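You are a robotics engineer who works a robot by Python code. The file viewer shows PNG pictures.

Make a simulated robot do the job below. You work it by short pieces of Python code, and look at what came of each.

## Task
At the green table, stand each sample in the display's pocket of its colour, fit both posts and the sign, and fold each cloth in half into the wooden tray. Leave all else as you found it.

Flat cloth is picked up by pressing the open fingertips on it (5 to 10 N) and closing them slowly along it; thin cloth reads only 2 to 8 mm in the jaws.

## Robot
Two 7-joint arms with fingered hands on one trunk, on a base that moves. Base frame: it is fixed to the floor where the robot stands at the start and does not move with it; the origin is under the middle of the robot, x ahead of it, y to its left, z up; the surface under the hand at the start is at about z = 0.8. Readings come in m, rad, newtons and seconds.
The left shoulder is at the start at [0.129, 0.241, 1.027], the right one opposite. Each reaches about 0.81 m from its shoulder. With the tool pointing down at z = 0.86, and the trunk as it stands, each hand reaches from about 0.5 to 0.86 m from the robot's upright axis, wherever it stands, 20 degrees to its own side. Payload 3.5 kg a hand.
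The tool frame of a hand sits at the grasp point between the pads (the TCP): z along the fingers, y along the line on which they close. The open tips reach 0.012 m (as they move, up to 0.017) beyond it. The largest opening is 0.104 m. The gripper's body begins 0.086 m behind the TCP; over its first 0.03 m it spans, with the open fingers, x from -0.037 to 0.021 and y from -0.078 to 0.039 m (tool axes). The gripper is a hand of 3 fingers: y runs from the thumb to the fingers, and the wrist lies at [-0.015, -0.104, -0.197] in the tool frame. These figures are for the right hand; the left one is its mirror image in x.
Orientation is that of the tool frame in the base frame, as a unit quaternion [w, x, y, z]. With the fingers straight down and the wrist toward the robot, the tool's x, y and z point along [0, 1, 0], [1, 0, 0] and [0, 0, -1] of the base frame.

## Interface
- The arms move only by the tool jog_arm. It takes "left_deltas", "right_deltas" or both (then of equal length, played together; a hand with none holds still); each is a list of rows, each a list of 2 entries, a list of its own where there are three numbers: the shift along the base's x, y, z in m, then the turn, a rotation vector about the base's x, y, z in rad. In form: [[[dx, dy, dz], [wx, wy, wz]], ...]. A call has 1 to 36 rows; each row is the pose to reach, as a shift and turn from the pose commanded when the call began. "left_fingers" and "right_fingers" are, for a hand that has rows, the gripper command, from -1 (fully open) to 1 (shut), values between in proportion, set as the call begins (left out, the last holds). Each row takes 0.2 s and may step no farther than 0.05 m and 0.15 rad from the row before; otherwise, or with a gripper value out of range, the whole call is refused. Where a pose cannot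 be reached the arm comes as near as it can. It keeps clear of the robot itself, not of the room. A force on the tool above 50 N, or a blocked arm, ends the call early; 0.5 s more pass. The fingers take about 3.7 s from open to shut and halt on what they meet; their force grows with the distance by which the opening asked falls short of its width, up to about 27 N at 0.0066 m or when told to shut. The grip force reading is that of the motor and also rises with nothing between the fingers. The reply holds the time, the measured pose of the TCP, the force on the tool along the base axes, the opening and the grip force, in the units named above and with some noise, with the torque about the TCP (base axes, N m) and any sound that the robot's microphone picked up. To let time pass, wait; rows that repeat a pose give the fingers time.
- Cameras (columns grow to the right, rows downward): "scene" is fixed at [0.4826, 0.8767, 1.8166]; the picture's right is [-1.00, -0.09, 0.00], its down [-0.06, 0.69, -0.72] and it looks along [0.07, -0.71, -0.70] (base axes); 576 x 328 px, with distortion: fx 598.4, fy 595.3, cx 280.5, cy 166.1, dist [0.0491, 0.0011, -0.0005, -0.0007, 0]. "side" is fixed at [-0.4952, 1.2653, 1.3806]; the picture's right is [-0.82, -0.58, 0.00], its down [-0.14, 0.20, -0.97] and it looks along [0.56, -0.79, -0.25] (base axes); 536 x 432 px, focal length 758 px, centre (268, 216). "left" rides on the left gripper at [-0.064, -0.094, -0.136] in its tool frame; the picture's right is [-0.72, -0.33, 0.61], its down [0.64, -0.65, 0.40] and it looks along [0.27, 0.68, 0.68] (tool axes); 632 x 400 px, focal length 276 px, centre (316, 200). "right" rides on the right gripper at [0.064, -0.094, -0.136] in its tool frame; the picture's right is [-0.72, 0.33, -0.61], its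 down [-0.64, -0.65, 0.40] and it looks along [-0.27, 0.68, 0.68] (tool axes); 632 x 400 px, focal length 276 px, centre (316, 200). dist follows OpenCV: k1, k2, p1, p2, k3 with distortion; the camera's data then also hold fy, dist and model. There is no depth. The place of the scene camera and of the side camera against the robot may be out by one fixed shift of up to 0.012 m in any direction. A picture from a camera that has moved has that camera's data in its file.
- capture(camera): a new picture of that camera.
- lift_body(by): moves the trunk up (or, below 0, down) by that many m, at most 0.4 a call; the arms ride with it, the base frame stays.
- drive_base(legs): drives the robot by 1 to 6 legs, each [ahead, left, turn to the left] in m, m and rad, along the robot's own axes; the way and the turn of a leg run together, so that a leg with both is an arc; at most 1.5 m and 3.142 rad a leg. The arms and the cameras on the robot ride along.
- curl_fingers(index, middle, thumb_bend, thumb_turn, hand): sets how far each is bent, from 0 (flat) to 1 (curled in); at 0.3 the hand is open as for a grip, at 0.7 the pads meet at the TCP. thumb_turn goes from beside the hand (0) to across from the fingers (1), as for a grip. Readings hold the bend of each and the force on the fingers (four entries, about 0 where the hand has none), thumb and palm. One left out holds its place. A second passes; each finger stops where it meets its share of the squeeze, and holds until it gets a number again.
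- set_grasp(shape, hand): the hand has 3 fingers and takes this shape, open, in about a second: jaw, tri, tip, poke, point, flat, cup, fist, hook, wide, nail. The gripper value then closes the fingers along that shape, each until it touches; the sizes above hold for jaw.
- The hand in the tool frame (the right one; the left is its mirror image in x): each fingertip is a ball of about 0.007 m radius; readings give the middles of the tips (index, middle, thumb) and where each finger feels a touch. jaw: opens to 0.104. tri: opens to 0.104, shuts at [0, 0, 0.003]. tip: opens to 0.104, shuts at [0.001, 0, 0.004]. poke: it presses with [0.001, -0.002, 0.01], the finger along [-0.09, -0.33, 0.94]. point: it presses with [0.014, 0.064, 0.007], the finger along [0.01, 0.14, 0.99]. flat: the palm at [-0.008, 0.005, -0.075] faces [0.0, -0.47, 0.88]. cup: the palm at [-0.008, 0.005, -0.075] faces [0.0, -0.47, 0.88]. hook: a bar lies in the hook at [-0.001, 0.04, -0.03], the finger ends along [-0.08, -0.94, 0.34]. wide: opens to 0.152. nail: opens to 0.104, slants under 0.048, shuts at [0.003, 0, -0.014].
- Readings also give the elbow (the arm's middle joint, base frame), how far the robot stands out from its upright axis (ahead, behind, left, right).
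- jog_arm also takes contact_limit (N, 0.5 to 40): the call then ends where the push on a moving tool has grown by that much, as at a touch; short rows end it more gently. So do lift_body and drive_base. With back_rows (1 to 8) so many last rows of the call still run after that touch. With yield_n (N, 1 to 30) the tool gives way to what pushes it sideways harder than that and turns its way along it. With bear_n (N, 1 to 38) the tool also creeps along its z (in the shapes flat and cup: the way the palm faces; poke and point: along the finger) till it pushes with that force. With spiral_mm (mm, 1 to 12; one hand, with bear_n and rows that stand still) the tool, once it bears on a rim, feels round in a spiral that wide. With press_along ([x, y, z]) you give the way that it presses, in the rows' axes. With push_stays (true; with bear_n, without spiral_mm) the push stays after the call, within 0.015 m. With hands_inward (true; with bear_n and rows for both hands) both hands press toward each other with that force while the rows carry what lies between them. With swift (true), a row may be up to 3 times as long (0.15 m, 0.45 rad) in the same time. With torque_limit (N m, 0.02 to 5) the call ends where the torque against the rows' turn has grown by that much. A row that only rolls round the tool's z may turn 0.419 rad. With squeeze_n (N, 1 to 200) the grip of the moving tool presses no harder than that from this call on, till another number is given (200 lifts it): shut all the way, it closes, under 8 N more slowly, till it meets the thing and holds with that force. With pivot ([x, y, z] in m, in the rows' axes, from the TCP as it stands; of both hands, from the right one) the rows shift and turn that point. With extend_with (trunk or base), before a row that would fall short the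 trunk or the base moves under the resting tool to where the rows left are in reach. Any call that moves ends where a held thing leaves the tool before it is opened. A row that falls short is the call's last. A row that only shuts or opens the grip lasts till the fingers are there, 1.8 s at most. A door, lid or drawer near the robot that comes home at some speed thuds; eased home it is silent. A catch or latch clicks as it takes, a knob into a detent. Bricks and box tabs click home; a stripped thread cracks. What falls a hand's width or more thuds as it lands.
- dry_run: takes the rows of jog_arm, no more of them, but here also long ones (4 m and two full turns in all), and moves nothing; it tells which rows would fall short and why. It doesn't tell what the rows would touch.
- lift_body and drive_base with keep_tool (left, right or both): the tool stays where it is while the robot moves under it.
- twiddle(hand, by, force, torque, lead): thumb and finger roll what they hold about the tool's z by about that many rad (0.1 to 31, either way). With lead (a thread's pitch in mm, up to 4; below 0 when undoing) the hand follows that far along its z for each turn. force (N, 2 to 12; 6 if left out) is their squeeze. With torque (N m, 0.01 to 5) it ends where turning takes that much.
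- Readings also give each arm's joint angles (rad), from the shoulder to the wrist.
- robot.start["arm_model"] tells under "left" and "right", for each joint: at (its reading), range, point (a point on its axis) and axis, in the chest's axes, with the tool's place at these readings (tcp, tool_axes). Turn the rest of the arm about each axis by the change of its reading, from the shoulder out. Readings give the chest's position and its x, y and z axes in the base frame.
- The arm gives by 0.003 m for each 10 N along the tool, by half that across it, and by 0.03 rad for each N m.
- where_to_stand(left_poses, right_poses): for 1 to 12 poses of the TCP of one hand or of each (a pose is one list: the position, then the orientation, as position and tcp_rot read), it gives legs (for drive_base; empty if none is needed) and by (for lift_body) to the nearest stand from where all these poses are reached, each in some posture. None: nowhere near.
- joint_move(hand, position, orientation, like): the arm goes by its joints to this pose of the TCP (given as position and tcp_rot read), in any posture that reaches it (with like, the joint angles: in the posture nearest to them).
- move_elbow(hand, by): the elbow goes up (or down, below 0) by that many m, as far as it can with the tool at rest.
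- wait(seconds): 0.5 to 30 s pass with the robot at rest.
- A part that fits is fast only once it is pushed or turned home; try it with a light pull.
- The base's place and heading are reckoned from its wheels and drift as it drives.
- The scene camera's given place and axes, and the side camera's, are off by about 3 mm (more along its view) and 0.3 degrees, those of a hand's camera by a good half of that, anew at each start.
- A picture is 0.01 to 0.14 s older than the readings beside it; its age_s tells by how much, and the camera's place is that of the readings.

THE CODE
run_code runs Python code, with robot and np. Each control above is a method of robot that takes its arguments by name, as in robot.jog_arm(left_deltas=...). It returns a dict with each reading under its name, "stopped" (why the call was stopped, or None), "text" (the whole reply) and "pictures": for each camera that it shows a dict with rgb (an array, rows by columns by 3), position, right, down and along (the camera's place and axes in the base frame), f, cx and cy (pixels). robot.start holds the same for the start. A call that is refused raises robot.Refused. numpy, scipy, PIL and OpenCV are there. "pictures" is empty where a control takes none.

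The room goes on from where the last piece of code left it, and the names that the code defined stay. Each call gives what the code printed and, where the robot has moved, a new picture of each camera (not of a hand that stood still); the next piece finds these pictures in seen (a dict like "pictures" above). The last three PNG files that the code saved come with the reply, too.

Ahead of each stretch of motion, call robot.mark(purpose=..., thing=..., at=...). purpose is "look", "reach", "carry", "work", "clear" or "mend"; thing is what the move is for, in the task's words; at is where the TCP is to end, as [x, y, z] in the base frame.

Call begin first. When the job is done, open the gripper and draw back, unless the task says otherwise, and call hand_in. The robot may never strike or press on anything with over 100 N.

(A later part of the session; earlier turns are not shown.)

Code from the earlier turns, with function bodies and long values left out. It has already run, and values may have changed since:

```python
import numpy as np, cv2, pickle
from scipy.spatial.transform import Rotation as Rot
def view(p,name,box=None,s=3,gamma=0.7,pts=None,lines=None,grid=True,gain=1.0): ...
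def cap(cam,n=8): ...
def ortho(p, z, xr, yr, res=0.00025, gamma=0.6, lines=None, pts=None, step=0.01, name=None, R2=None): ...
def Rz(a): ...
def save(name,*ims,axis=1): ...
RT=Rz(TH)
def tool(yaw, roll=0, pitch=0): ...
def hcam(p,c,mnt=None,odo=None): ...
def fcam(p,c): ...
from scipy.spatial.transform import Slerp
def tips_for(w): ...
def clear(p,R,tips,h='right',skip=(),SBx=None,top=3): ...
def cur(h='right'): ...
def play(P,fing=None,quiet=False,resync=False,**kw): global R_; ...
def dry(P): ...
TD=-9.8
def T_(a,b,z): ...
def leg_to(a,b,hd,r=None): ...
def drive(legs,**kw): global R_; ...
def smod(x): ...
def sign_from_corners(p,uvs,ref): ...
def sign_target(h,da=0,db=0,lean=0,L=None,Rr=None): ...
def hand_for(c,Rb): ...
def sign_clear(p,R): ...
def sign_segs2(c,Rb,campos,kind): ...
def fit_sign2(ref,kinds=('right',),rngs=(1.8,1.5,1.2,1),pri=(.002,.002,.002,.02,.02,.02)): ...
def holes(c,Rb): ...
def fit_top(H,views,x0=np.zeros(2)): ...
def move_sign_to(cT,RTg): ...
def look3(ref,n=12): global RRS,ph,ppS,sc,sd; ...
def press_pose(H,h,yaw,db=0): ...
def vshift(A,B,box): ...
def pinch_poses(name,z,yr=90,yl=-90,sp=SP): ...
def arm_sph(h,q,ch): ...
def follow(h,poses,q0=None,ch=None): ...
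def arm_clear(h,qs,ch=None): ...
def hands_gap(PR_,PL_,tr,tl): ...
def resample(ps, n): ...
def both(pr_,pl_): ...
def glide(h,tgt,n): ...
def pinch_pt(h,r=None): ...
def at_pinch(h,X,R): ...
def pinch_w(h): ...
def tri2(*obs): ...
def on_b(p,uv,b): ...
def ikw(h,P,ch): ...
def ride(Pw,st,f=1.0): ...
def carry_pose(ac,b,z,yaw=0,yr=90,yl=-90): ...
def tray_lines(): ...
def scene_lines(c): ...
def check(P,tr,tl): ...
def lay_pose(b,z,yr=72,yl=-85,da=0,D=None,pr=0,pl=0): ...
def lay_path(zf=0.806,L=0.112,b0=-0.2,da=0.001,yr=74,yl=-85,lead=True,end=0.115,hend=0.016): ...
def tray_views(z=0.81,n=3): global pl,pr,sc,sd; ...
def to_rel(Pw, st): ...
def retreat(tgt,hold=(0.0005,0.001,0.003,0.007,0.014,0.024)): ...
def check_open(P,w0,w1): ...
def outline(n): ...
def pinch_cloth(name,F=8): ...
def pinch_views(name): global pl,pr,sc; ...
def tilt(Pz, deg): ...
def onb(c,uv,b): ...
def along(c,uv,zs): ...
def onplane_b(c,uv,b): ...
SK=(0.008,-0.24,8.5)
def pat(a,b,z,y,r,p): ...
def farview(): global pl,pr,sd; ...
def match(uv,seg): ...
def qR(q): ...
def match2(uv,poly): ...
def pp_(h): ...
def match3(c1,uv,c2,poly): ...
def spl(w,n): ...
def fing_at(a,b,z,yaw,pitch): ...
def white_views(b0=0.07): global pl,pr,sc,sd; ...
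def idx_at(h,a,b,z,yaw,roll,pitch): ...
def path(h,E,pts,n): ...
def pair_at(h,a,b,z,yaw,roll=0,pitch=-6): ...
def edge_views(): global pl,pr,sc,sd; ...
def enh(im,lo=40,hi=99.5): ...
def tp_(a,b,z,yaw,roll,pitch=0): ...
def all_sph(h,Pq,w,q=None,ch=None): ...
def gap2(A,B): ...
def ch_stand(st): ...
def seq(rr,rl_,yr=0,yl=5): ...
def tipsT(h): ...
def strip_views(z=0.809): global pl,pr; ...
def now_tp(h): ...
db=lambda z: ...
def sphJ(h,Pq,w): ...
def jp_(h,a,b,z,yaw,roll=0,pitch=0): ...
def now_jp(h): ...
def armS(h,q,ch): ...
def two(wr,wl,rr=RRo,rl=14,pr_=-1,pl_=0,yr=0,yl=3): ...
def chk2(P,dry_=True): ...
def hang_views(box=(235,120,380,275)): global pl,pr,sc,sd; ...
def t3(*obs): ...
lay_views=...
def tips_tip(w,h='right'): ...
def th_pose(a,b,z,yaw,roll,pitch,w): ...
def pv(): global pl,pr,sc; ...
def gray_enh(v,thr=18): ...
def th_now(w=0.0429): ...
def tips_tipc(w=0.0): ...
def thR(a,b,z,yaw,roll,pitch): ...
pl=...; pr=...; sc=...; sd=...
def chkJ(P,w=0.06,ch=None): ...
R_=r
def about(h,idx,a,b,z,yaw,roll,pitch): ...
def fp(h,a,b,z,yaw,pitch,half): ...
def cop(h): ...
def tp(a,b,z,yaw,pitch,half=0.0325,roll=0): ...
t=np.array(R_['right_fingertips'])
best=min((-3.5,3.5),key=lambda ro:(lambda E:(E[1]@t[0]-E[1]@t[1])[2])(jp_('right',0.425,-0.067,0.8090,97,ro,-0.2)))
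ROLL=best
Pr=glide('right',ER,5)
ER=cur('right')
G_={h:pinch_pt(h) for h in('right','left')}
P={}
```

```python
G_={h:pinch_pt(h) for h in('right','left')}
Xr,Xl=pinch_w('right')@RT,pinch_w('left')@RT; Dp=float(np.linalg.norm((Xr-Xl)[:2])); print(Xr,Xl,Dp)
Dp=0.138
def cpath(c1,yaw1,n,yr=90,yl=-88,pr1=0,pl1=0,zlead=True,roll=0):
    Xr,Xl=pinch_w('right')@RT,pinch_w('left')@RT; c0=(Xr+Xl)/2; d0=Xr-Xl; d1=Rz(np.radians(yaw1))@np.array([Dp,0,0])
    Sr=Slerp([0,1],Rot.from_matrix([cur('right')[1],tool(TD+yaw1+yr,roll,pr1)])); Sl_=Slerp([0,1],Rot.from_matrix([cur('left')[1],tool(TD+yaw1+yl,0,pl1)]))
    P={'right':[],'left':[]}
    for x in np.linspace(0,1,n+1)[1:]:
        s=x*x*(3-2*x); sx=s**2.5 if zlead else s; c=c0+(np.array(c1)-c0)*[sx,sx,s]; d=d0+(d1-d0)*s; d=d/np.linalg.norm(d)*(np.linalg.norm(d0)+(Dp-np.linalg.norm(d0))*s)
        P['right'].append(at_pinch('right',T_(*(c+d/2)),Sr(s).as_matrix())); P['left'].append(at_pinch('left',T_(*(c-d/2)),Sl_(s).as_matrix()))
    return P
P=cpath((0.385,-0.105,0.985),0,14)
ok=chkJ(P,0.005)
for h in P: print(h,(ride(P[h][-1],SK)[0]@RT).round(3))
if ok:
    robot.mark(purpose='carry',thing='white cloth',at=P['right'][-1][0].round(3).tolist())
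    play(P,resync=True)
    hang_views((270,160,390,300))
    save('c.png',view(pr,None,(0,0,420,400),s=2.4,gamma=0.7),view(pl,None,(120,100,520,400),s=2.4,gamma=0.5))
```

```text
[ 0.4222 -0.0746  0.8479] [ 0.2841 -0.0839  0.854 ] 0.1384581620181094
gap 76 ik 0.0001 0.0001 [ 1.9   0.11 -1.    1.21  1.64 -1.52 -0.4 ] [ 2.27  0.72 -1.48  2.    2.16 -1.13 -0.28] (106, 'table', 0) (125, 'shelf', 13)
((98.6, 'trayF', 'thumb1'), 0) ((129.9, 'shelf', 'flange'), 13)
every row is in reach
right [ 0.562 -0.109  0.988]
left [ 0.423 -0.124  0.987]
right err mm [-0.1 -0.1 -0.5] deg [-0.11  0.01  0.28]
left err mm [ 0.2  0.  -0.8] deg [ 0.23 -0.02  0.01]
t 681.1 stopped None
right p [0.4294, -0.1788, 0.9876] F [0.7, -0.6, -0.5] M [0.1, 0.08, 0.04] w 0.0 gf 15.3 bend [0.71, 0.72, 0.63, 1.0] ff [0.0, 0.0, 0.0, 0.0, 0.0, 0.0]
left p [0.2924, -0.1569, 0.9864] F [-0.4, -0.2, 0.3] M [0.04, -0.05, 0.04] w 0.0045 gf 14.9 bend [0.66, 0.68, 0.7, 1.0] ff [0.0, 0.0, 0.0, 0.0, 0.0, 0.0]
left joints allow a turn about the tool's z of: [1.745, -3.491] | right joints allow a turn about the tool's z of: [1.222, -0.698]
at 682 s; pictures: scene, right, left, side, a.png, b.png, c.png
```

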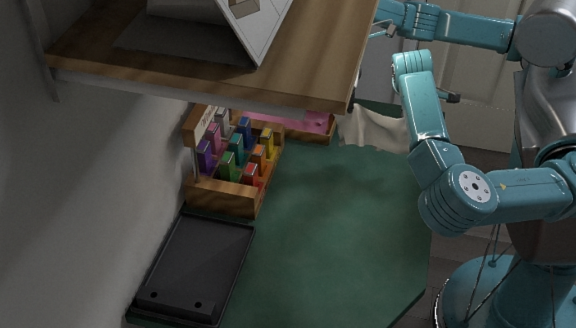

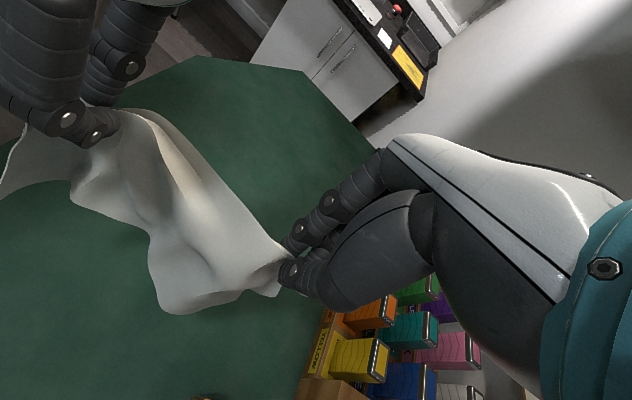

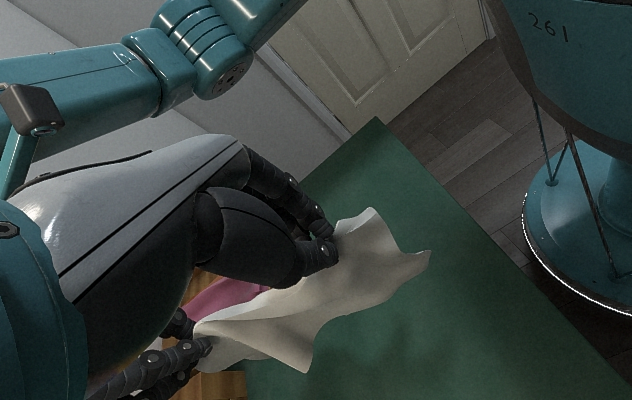

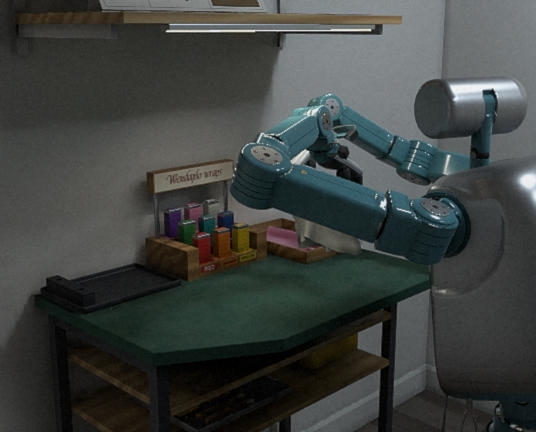

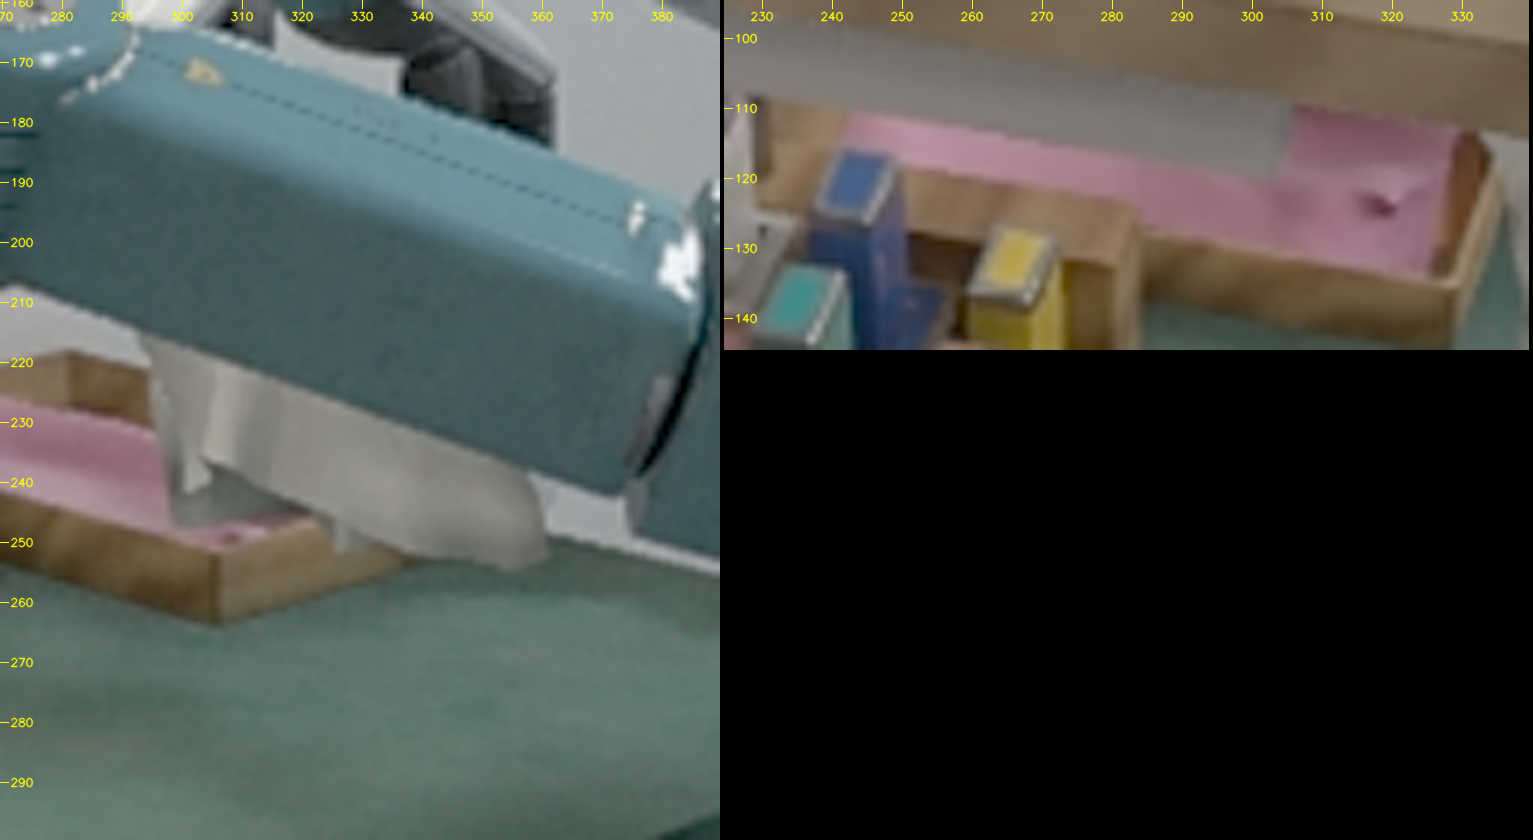

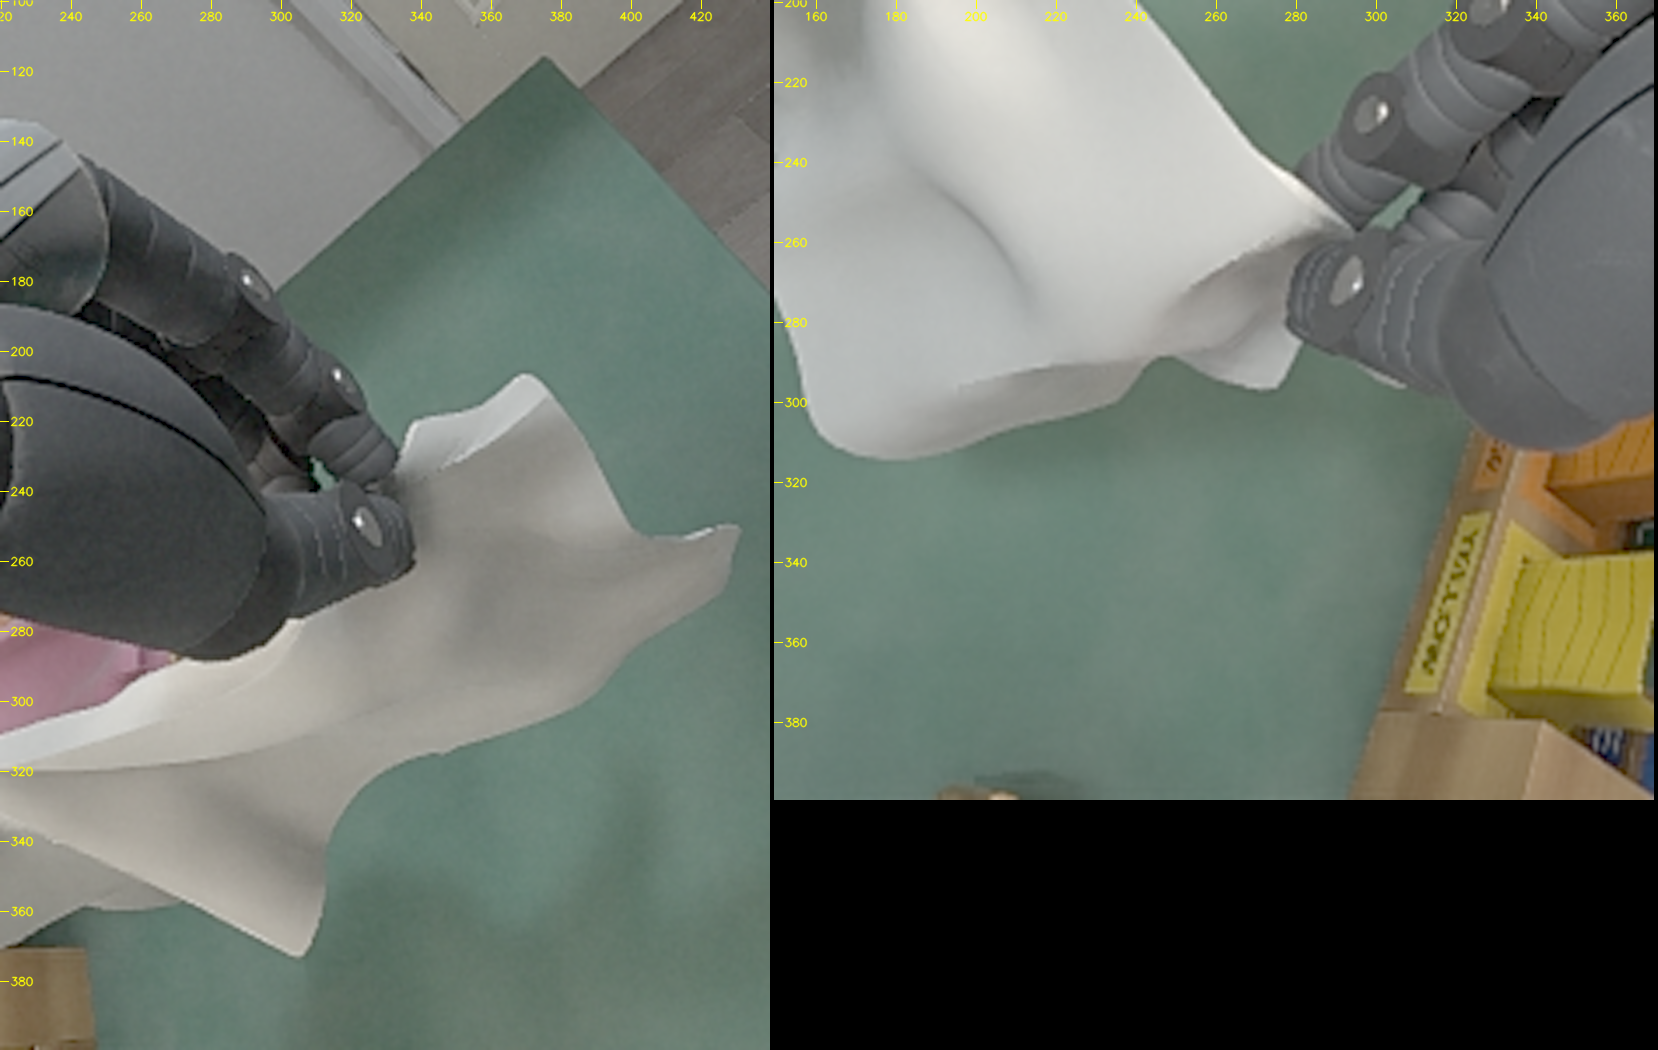

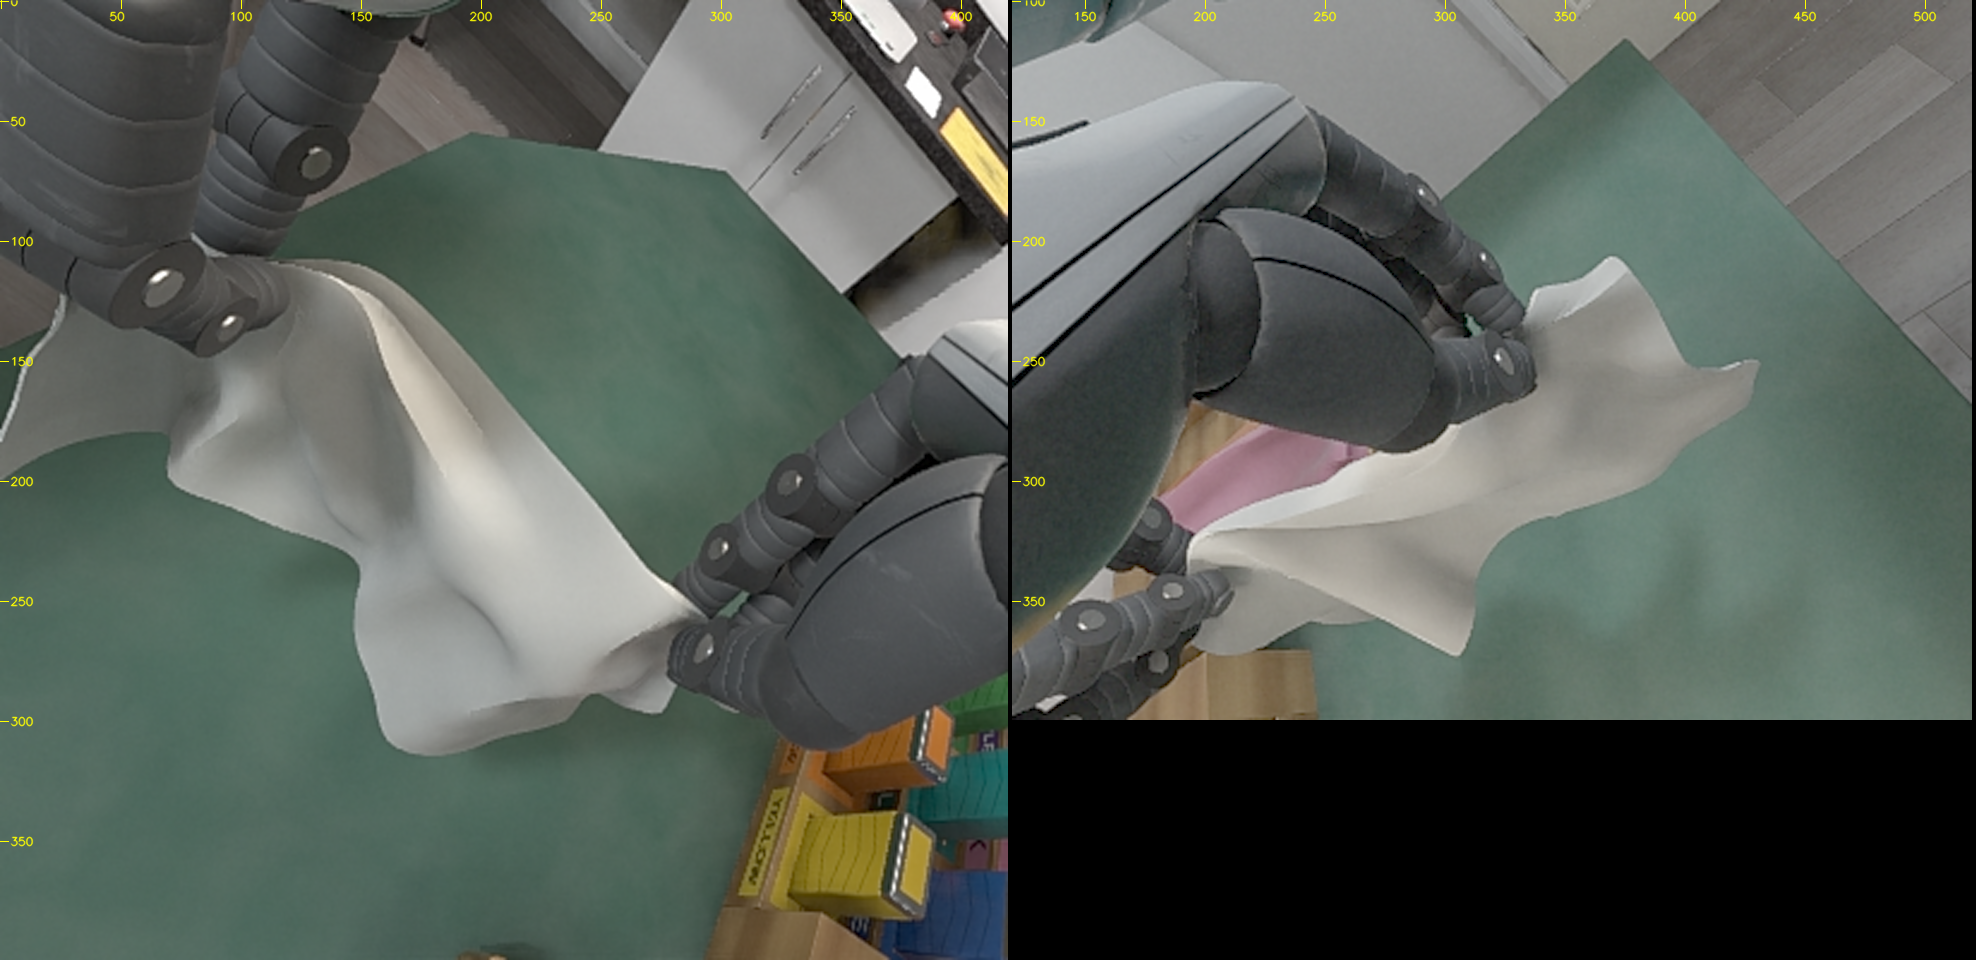

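```python
save('a.png',view(sc,None,(325,90,420,165),s=10,gamma=0.6),view(sd,None,(285,205,370,265),s=11,gamma=0.6))
save('b.png',view(pr,None,(0,100,320,330),s=4,gamma=0.6))
print('+b flare',t3((pl,(305,372)),(sd,(304,236))))
print('+b near corner',t3((pl,(431,250)),(sd,(361,252))))
for uv in[(165,308),(180,314),(237,298),(276,296),(150,240),(72,198)]:
    print(uv,[ (s_,t3((pr,uv),(sd,s_))) for s_ in[(326,251),(299,247),(301,241)]])
print(pinch_w('right')@RT,pinch_w('left')@RT)
```

```text
+b flare (array([ 0.408 , -0.0667,  0.9138]), [[0.5, -0.6], [-0.2, -0.1]])
+b near corner (array([ 0.2692, -0.1006,  0.8983]), [[-0.1, 0.5], [0.2, -0.0]])
(165, 308) [((326, 251), (array([ 0.4133, -0.1402,  0.8628]), [[-11.0, 1.4], [-3.1, -0.8]])), ((299, 247), (array([ 0.4385, -0.1196,  0.8637]), [[32.2, -5.1], [10.1, 2.5]])), ((301, 241), (array([ 0.4364, -0.1231,  0.8783]), [[33.2, -5.2], [9.8, 2.4]]))]
(180, 314) [((326, 251), (array([ 0.4213, -0.1415,  0.8628]), [[-18.4, 2.3], [-5.3, -1.6]])), ((299, 247), (array([ 0.4474, -0.1209,  0.8621]), [[24.1, -3.9], [7.7, 2.2]])), ((301, 241), (array([ 0.4447, -0.1244,  0.8769]), [[25.1, -4.0], [7.6, 2.2]]))]
(237, 298) [((326, 251), (array([ 0.4319, -0.1245,  0.8767]), [[-45.0, 3.6], [-13.4, -6.6]])), ((299, 247), (array([ 0.4611, -0.1028,  0.8706]), [[-5.2, 0.6], [-1.7, -0.8]])), ((301, 241), (array([ 0.4577, -0.1073,  0.8847]), [[-4.3, 0.5], [-1.3, -0.6]]))]
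(276, 296) [((326, 251), (array([ 0.4418, -0.1187,  0.8893]), [[-64.2, 3.5], [-18.1, -12.1]])), ((299, 247), (array([ 0.4743, -0.0959,  0.88  ]), [[-24.4, 2.2], [-7.8, -5.2]])), ((301, 241), (array([ 0.4704, -0.1007,  0.8935]), [[-23.5, 2.1], [-7.1, -4.7]]))]
(150, 240) [((326, 251), (array([ 0.3745, -0.1044,  0.8772]), [[-1.6, 0.0], [-0.4, -0.1]])), ((299, 247), (array([ 0.398 , -0.0839,  0.8797]), [[40.2, -2.1], [12.9, 2.6]])), ((301, 241), (array([ 0.3981, -0.0893,  0.8931]), [[41.1, -2.1], [12.5, 2.5]]))]
(72, 198) [((326, 251), (array([ 0.3368, -0.0983,  0.8862]), [[41.4, 2.4], [10.6, 0.1]])), ((299, 247), (array([ 0.3609, -0.0796,  0.8939]), [[88.7, 2.8], [24.1, 0.3]])), ((301, 241), (array([ 0.3631, -0.0853,  0.9064]), [[89.8, 3.0], [23.1, 0.3]]))]
[ 0.4539 -0.1051  0.9845] [ 0.3162 -0.105   0.9842]
at 682 s; pictures: a.png, b.png
```

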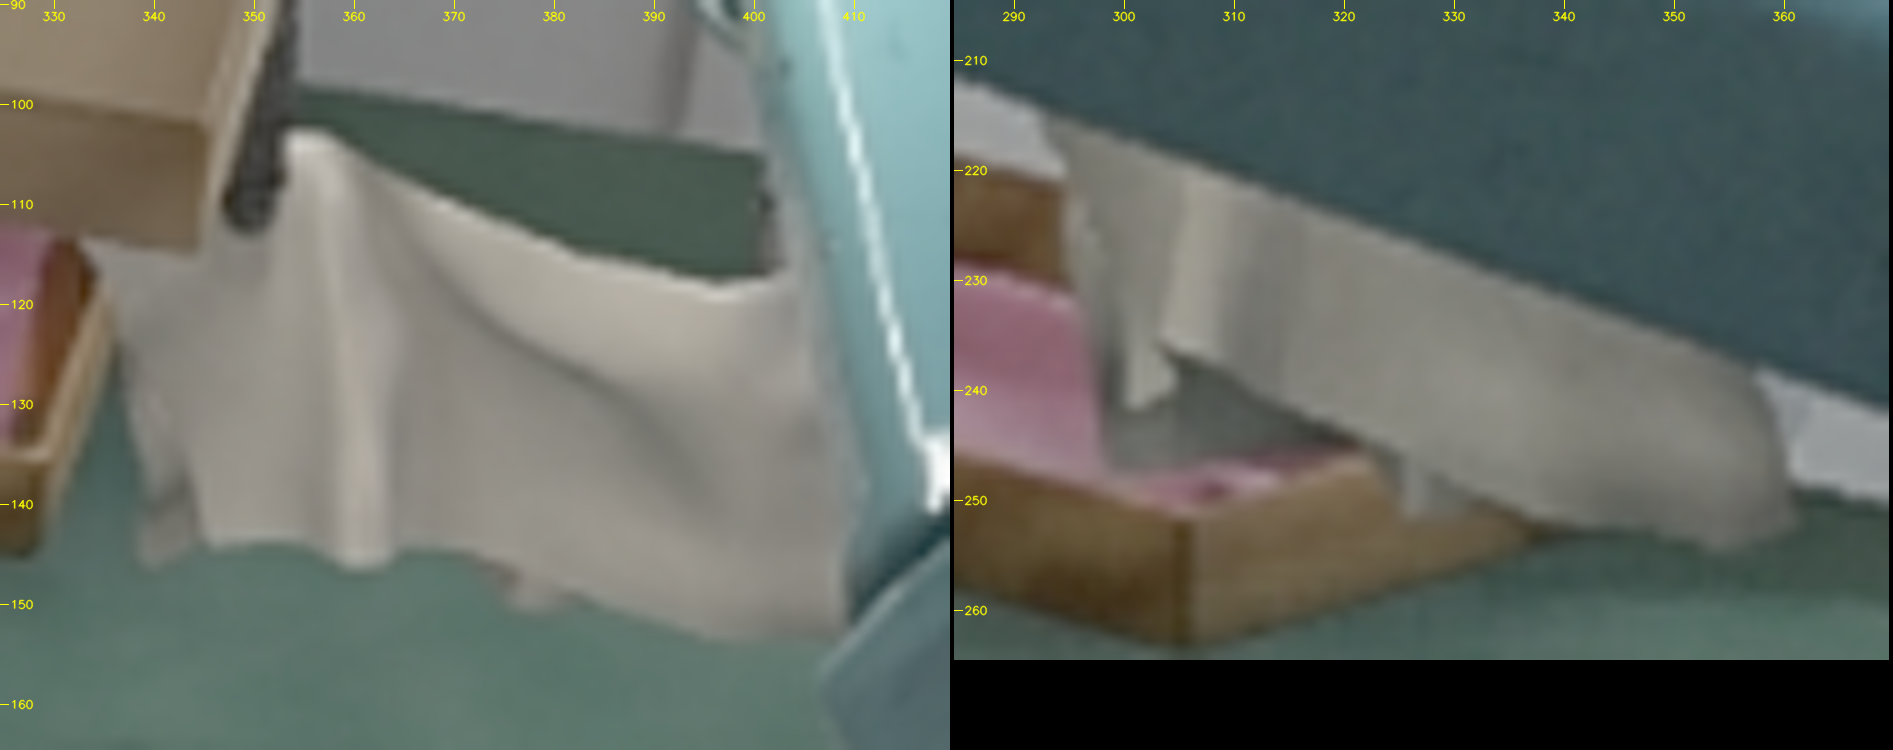

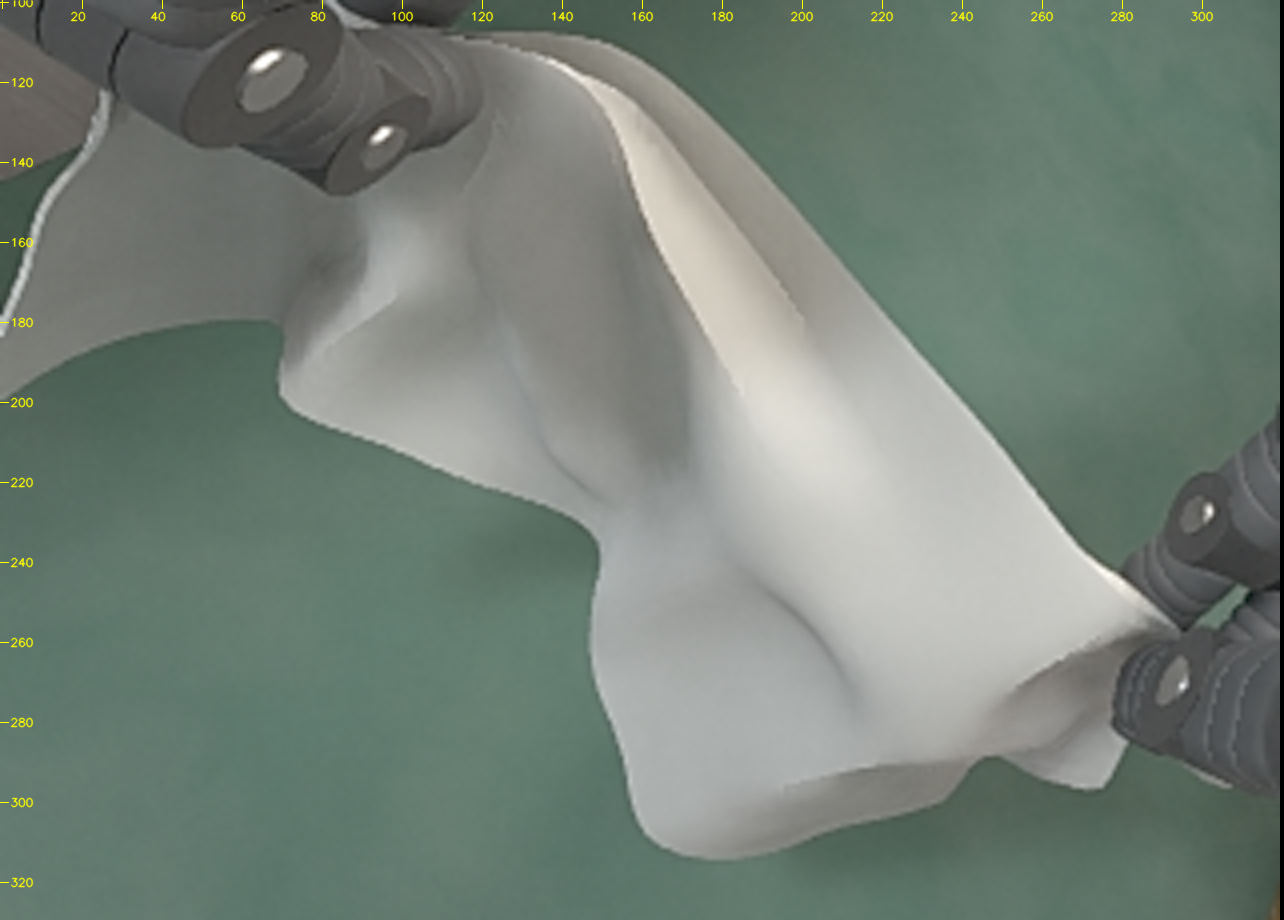

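```python
print('bottom far',t3((sc,(339.5,146)),(sd,(299,247))),'top far',t3((sc,(345,144)),(sd,(301,241))),'bottom mid',t3((sc,(378,150)),(sd,(326,251))))
print(SK, leg_to(*SK))
for f in(0.5,1.0):
    for h in('right','left'):
        p,R=ride(cur(h),SK,f); print(f,h,(p@RT).round(3),clear(p,R,tips_for(0.005)*([1,1,1] if h=='right' else [-1,1,1]),h,skip=('table',),top=1))
robot.mark(purpose='carry',thing='white cloth',at=ride(cur('right'),SK)[0].round(3).tolist())
drive([leg_to(*SK)])
print(pinch_w('right')@RT,pinch_w('left')@RT)
pl=hcam(cap('left',4),'left'); pr=hcam(cap('right',4),'right'); sd=fcam(cap('side',4),'side'); sc=fcam(cap('scene',4),'scene')
save('a.png',*[ortho(c,0.835,(0.47,0.80),(-0.39,-0.10),res=0.0005,R2=RT,step=0.02) for c in(pr,pl,sc)])
```

```text
bottom far (array([ 0.4582, -0.1048,  0.8681]), [[0.2, -0.3], [-0.3, 0.3]]) top far (array([ 0.4441, -0.0952,  0.8871]), [[0.4, -0.6], [-0.5, 0.5]]) bottom mid (array([ 0.3682, -0.0992,  0.8798]), [[-0.1, 0.2], [0.2, -0.1]])
(0.008, -0.24, 8.5) [0.11029731466510526, -0.07514900030306142, 0.09221492939471593]
0.5 right [ 0.508 -0.103  0.988] [(118.9, 'shelf', 'flange')]
0.5 left [ 0.37  -0.111  0.986] [(120.2, 'shelf', 'flange')]
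1.0 right [ 0.561 -0.109  0.988] [(91.0, 'yellow', 'middle2')]
1.0 left [ 0.423 -0.124  0.986] [(119.9, 'shelf', 'flange')]
t 683.1 stopped None
left p [0.3937, -0.1987, 0.9865] F [-0.3, -0.2, 0.4] M [0.04, -0.04, 0.04] w 0.0045 gf 15.2 bend [0.66, 0.68, 0.7, 1.0] ff [0.0, 0.1, 0.0, 0.0, 0.1, 0.0]
right p [0.5317, -0.2075, 0.9872] F [0.2, -0.3, -0.4] M [0.04, 0.0, 0.01] w 0.0 gf 15.0 bend [0.71, 0.72, 0.63, 1.0] ff [0.0, 0.0, 0.0, 0.0, 0.0, 0.1]
base (a,b,hd) [ 0.0098 -0.2418  0.    ] 8.43
[ 0.5604 -0.1157  0.9841] [ 0.4237 -0.1285  0.9843]
at 685 s; pictures: scene, right, left, side, a.png
```

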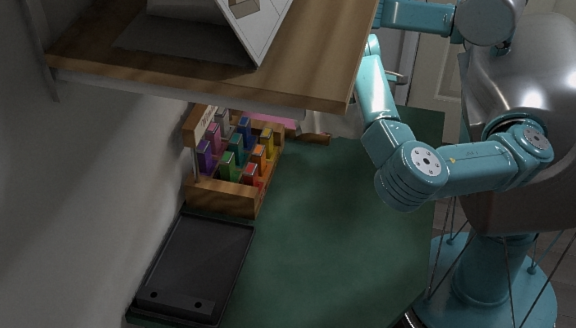

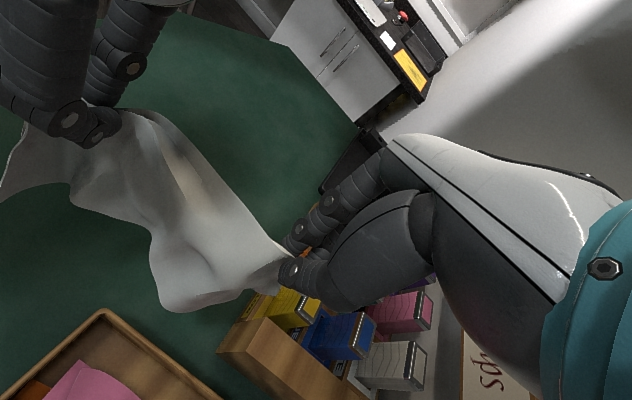

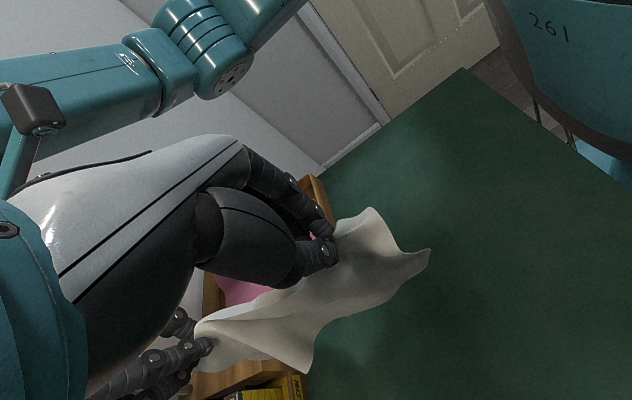

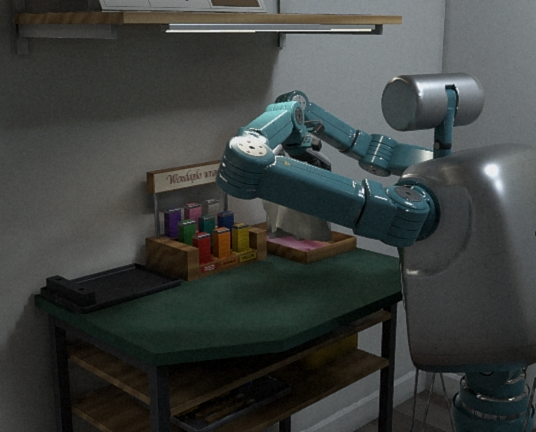

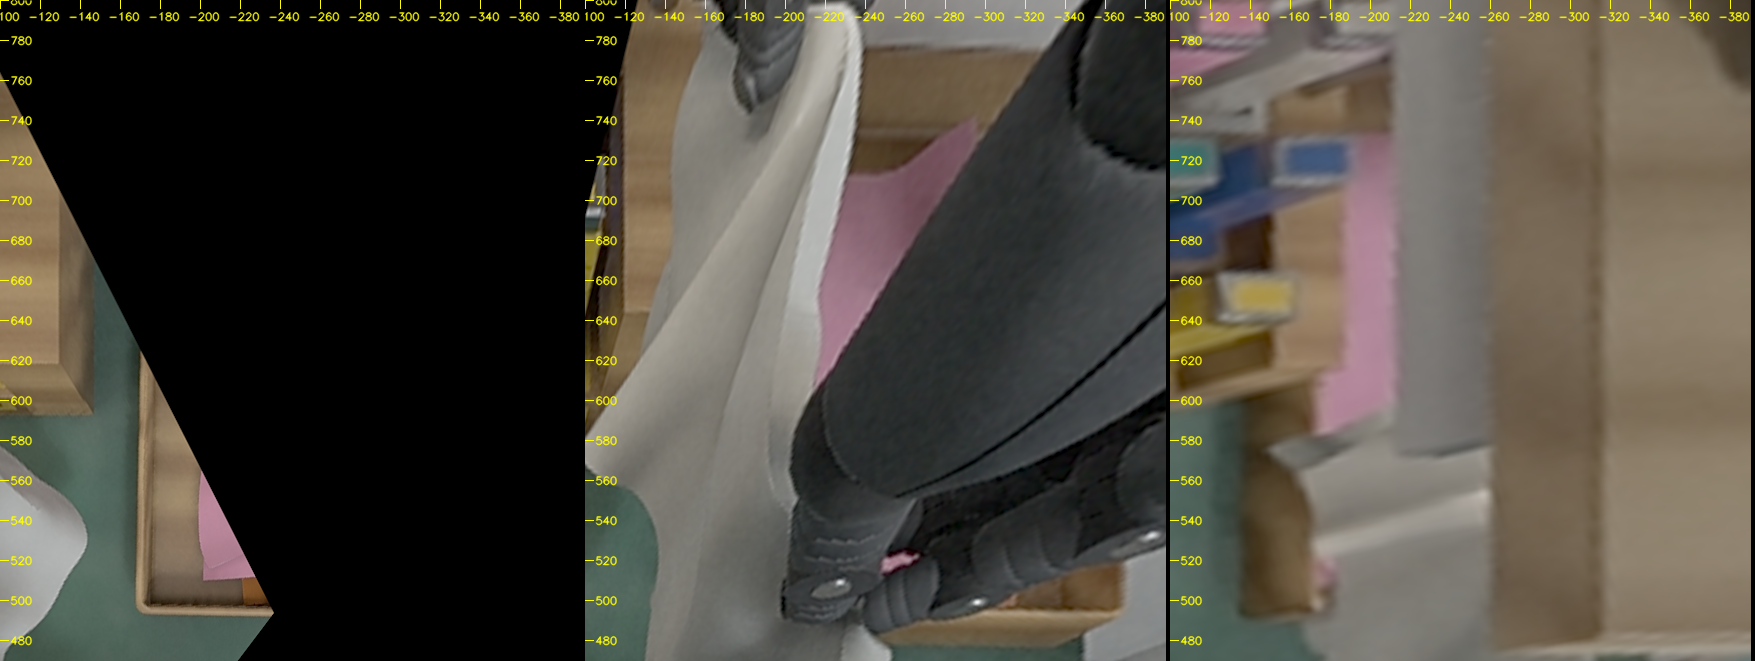

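```python
G_={h:pinch_pt(h) for h in('right','left')}
tr=np.array(R_['right_fingertips']); tl=np.array(R_['left_fingertips'])*[-1,1,1]
Xr,Xl=pinch_w('right')@RT,pinch_w('left')@RT; c0=(Xr+Xl)/2; d0=Xr-Xl; yaw0=np.degrees(np.arctan2(d0[1],d0[0])); D0=np.linalg.norm(d0)
AC=0.629
def two(ac,b,z,yaw,D,yr,yl,pr_,pl_,dz=0):
    e=Rz(np.radians(yaw))@np.array([D/2,0,0])
    return {'right':at_pinch('right',T_(ac+e[0],b+e[1],z+dz),tool(TD+yaw+yr,0,pr_)),'left':at_pinch('left',T_(ac-e[0],b-e[1],z),tool(TD+yaw+yl,0,pl_))}
from scipy.interpolate import PchipInterpolator
def route(keys,ns):
    keys=np.array(keys,float); tt=np.r_[0,np.cumsum(ns)]; f=PchipInterpolator(tt,keys)
    L=[two(*f(i)) for i in range(1,tt[-1]+1)]; return {h:[x[h] for x in L] for h in('right','left')}
K0=[c0[0],c0[1],c0[2],yaw0,D0,90,-88,0,0,0]
keys=[K0,[c0[0]+0.004,c0[1]-0.008,c0[2]+0.002,yaw0,D0,90,-88,0,0,0],[0.535,-0.190,0.990,2,0.140,84,-87,5,-2,0],[0.620,-0.212,0.972,0,0.143,78,-85,13,-5,0],[AC,-0.196,0.936,0,0.144,78,-85,15,-6,0],[AC,-0.196,0.924,0,0.144,78,-85,15,-6,0],[AC,-0.212,0.910,0,0.144,78,-85,15,-6,0],[AC,-0.240,0.902,0,0.144,78,-85,14,-6,0],[AC,-0.260,0.901,0,0.144,78,-85,13,-6,0]]
P=route(keys,[1,4,4,4,2,3,3,3])
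check(P,tr,tl)
```

```text
24 right ((21.3, 'sign', 'middle0'), 12) left ((72.5, 'trayF', 'middle2'), 23) gap 0.064
right 0.0001 [ 1.63  0.45 -0.87  1.12  1.64 -1.3  -0.69] (34, 'wall', 13)
left 0.0001 [ 2.1   0.07 -1.62  1.23  2.05 -1.14 -0.53] (106, 'shelf', 4)
every row is in reach
at 685 s; pictures: scene, side
```

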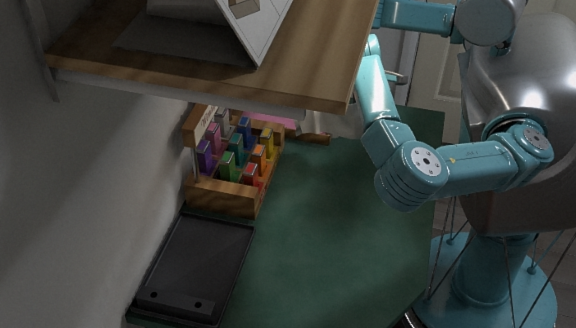

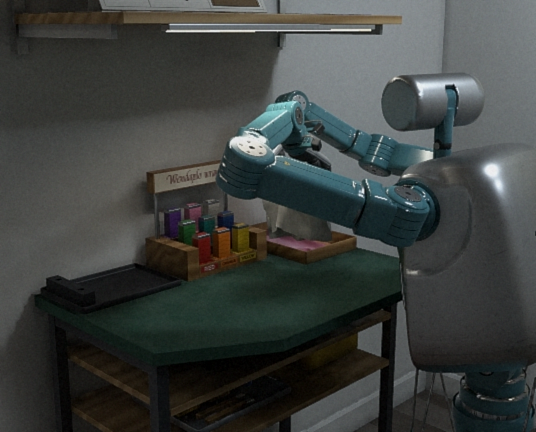

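```python
keys[3][1]=-0.216; keys[4][1]=keys[5][1]=-0.199; keys[6][1]=-0.214
P=route(keys,[1,4,4,4,2,3,3,3])
check(P,tr,tl)
robot.mark(purpose='carry',thing='white cloth',at=P['right'][-1][0].round(3).tolist())
play(P,resync=True)
print(pinch_w('right')@RT,pinch_w('left')@RT)
lay_views(0.810)
save('c.png',view(pr,None,(0,60,420,400),s=2.4,gamma=0.6),view(pl,None,(120,100,520,400),s=2.4,gamma=0.5))
```

```text
24 right ((24.1, 'sign', 'middle0'), 12) left ((72.5, 'trayF', 'middle2'), 23) gap 0.064
right 0.0001 [ 1.63  0.45 -0.87  1.12  1.64 -1.3  -0.69] (34, 'wall', 13)
left 0.0001 [ 2.1   0.07 -1.62  1.23  2.05 -1.14 -0.53] (106, 'shelf', 4)
every row is in reach
right err mm [-0.2  0.4  0.4] deg [ 0.21 -0.    0.24]
left err mm [ 0.1 -0.2 -0.1] deg [-0.25  0.27 -0.  ]
t 690.0 stopped None
right p [0.6472, -0.3749, 0.9063] F [-0.8, 0.4, 0.7] M [-0.11, -0.08, -0.09] w 0.0 gf 14.8 bend [0.71, 0.72, 0.63, 1.0] ff [0.0, 0.0, 0.0, 0.0, 0.0, 0.0]
left p [0.5027, -0.3516, 0.9037] F [-0.4, 0.4, 0.5] M [-0.05, -0.06, 0.05] w 0.0045 gf 15.2 bend [0.66, 0.68, 0.7, 1.0] ff [0.0, 0.0, 0.0, 0.0, 0.0, 0.1]
left joints allow a turn about the tool's z of: [0.698, -2.269] | right joints allow a turn about the tool's z of: [1.222, -0.524]
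[ 0.7008 -0.2597  0.9014] [ 0.5571 -0.2602  0.9009]
Traceback (most recent call last):
  File "code313", line 7, in <module>
    lay_views(0.810)
    ~~~~~~~~~^^^^^^^
  File "code260", line 12, in lay_views
    pl=hcam(cap('left',4),'left'); pr=hcam(cap('right',4),'right'); sd=fcam(cap('side',4),'side'); sc=fcam(cap('scene',4),'scene')
                                                                       ~~~~^^^^^^^^^^^^^^^^^^^^^^
  File "code15", line 19, in fcam
    def fcam(p,c): prep(p); return adj(p,D0[c])
                                         ~~^^^
IndexError: invalid index to scalar variable.
at 690 s; pictures: scene, right, left, side
```

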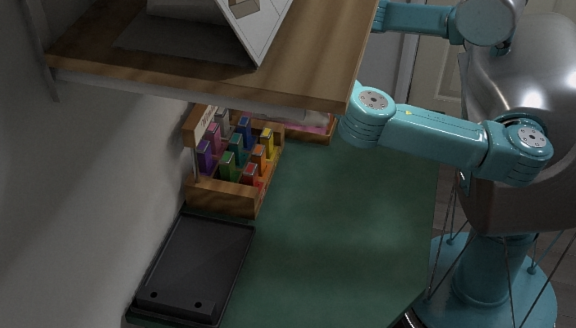

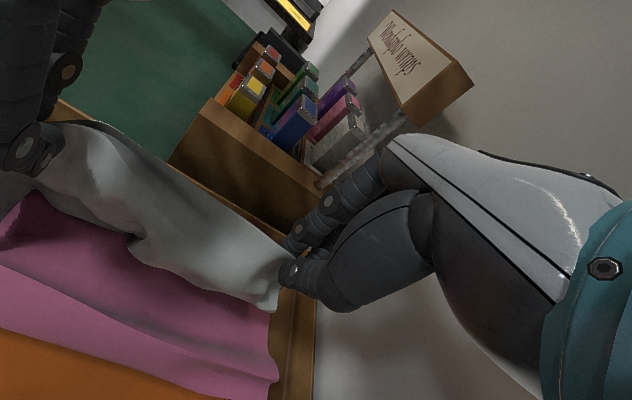

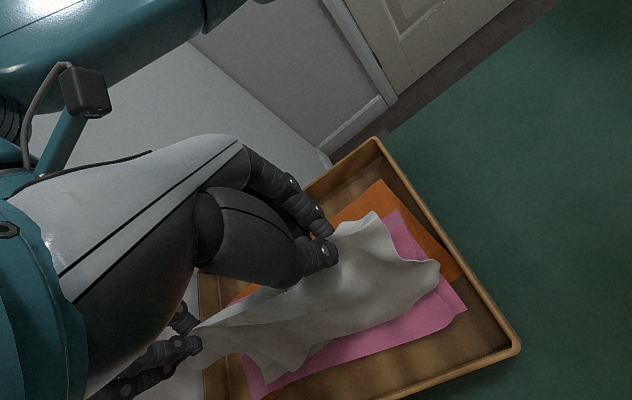

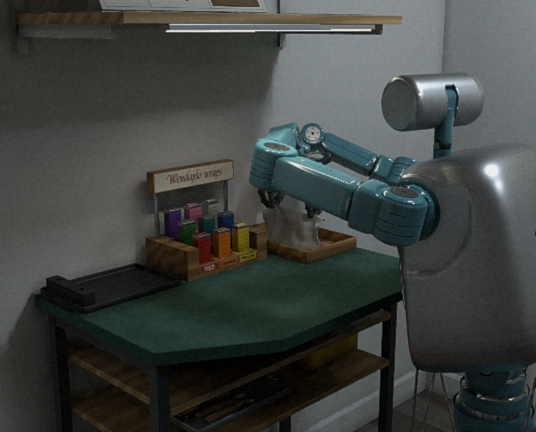

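```python
print({k:(v if k!='rgb' and np.size(v)<12 else np.shape(v)) for k,v in sc.items()})
FIX={'scene':{k:v for k,v in sc.items() if k!='rgb'},'side':{k:v for k,v in sd.items() if k!='rgb'}}
print([k for k in sc])
```

```text
{'position': array([0.4776, 0.8769, 1.8222]), 'right': array([-0.9959, -0.0904, -0.0009]), 'down': array([-0.0623,  0.6947, -0.7167]), 'along': array([ 0.0654, -0.7136, -0.6975]), 'f': 598.4, 'cx': 280.5, 'cy': 166.1, 'fy': 595.3, 'dist': array([ 0.0491,  0.0011, -0.0005, -0.0007,  0.    ]), 'model': 'radial', 'age_s': 0.081, 'rgb': (328, 576, 3), '_g2': (328, 576, 3)}
['position', 'right', 'down', 'along', 'f', 'cx', 'cy', 'fy', 'dist', 'model', 'age_s', 'rgb', '_g2']
at 690 s; pictures: none, as the robot has not moved
```

```python
D0={}
for c in('scene','side'):
    raw=cap(c,1); A=np.array([raw[k] for k in('right','down','along')]); B=np.array([FIX[c][k] for k in('right','down','along')])
    rv=Rot.align_vectors(B,A)[0].as_rotvec(); D0[c]=np.r_[FIX[c]['position']-np.array(raw['position']),rv]; print(c,D0[c].round(4))
lay_views(0.810)
save('c.png',view(pr,None,(0,90,330,400),s=3,gamma=0.5),view(pl,None,(180,170,490,400),s=3.2,gamma=0.5))
```

```text
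scene [-0.005   0.0002  0.0056  0.001  -0.0008 -0.0005]
side [-0.0026  0.0023  0.0033 -0.0004 -0.0006 -0.0024]
at 690 s; pictures: a.png, b.png, c.png
```

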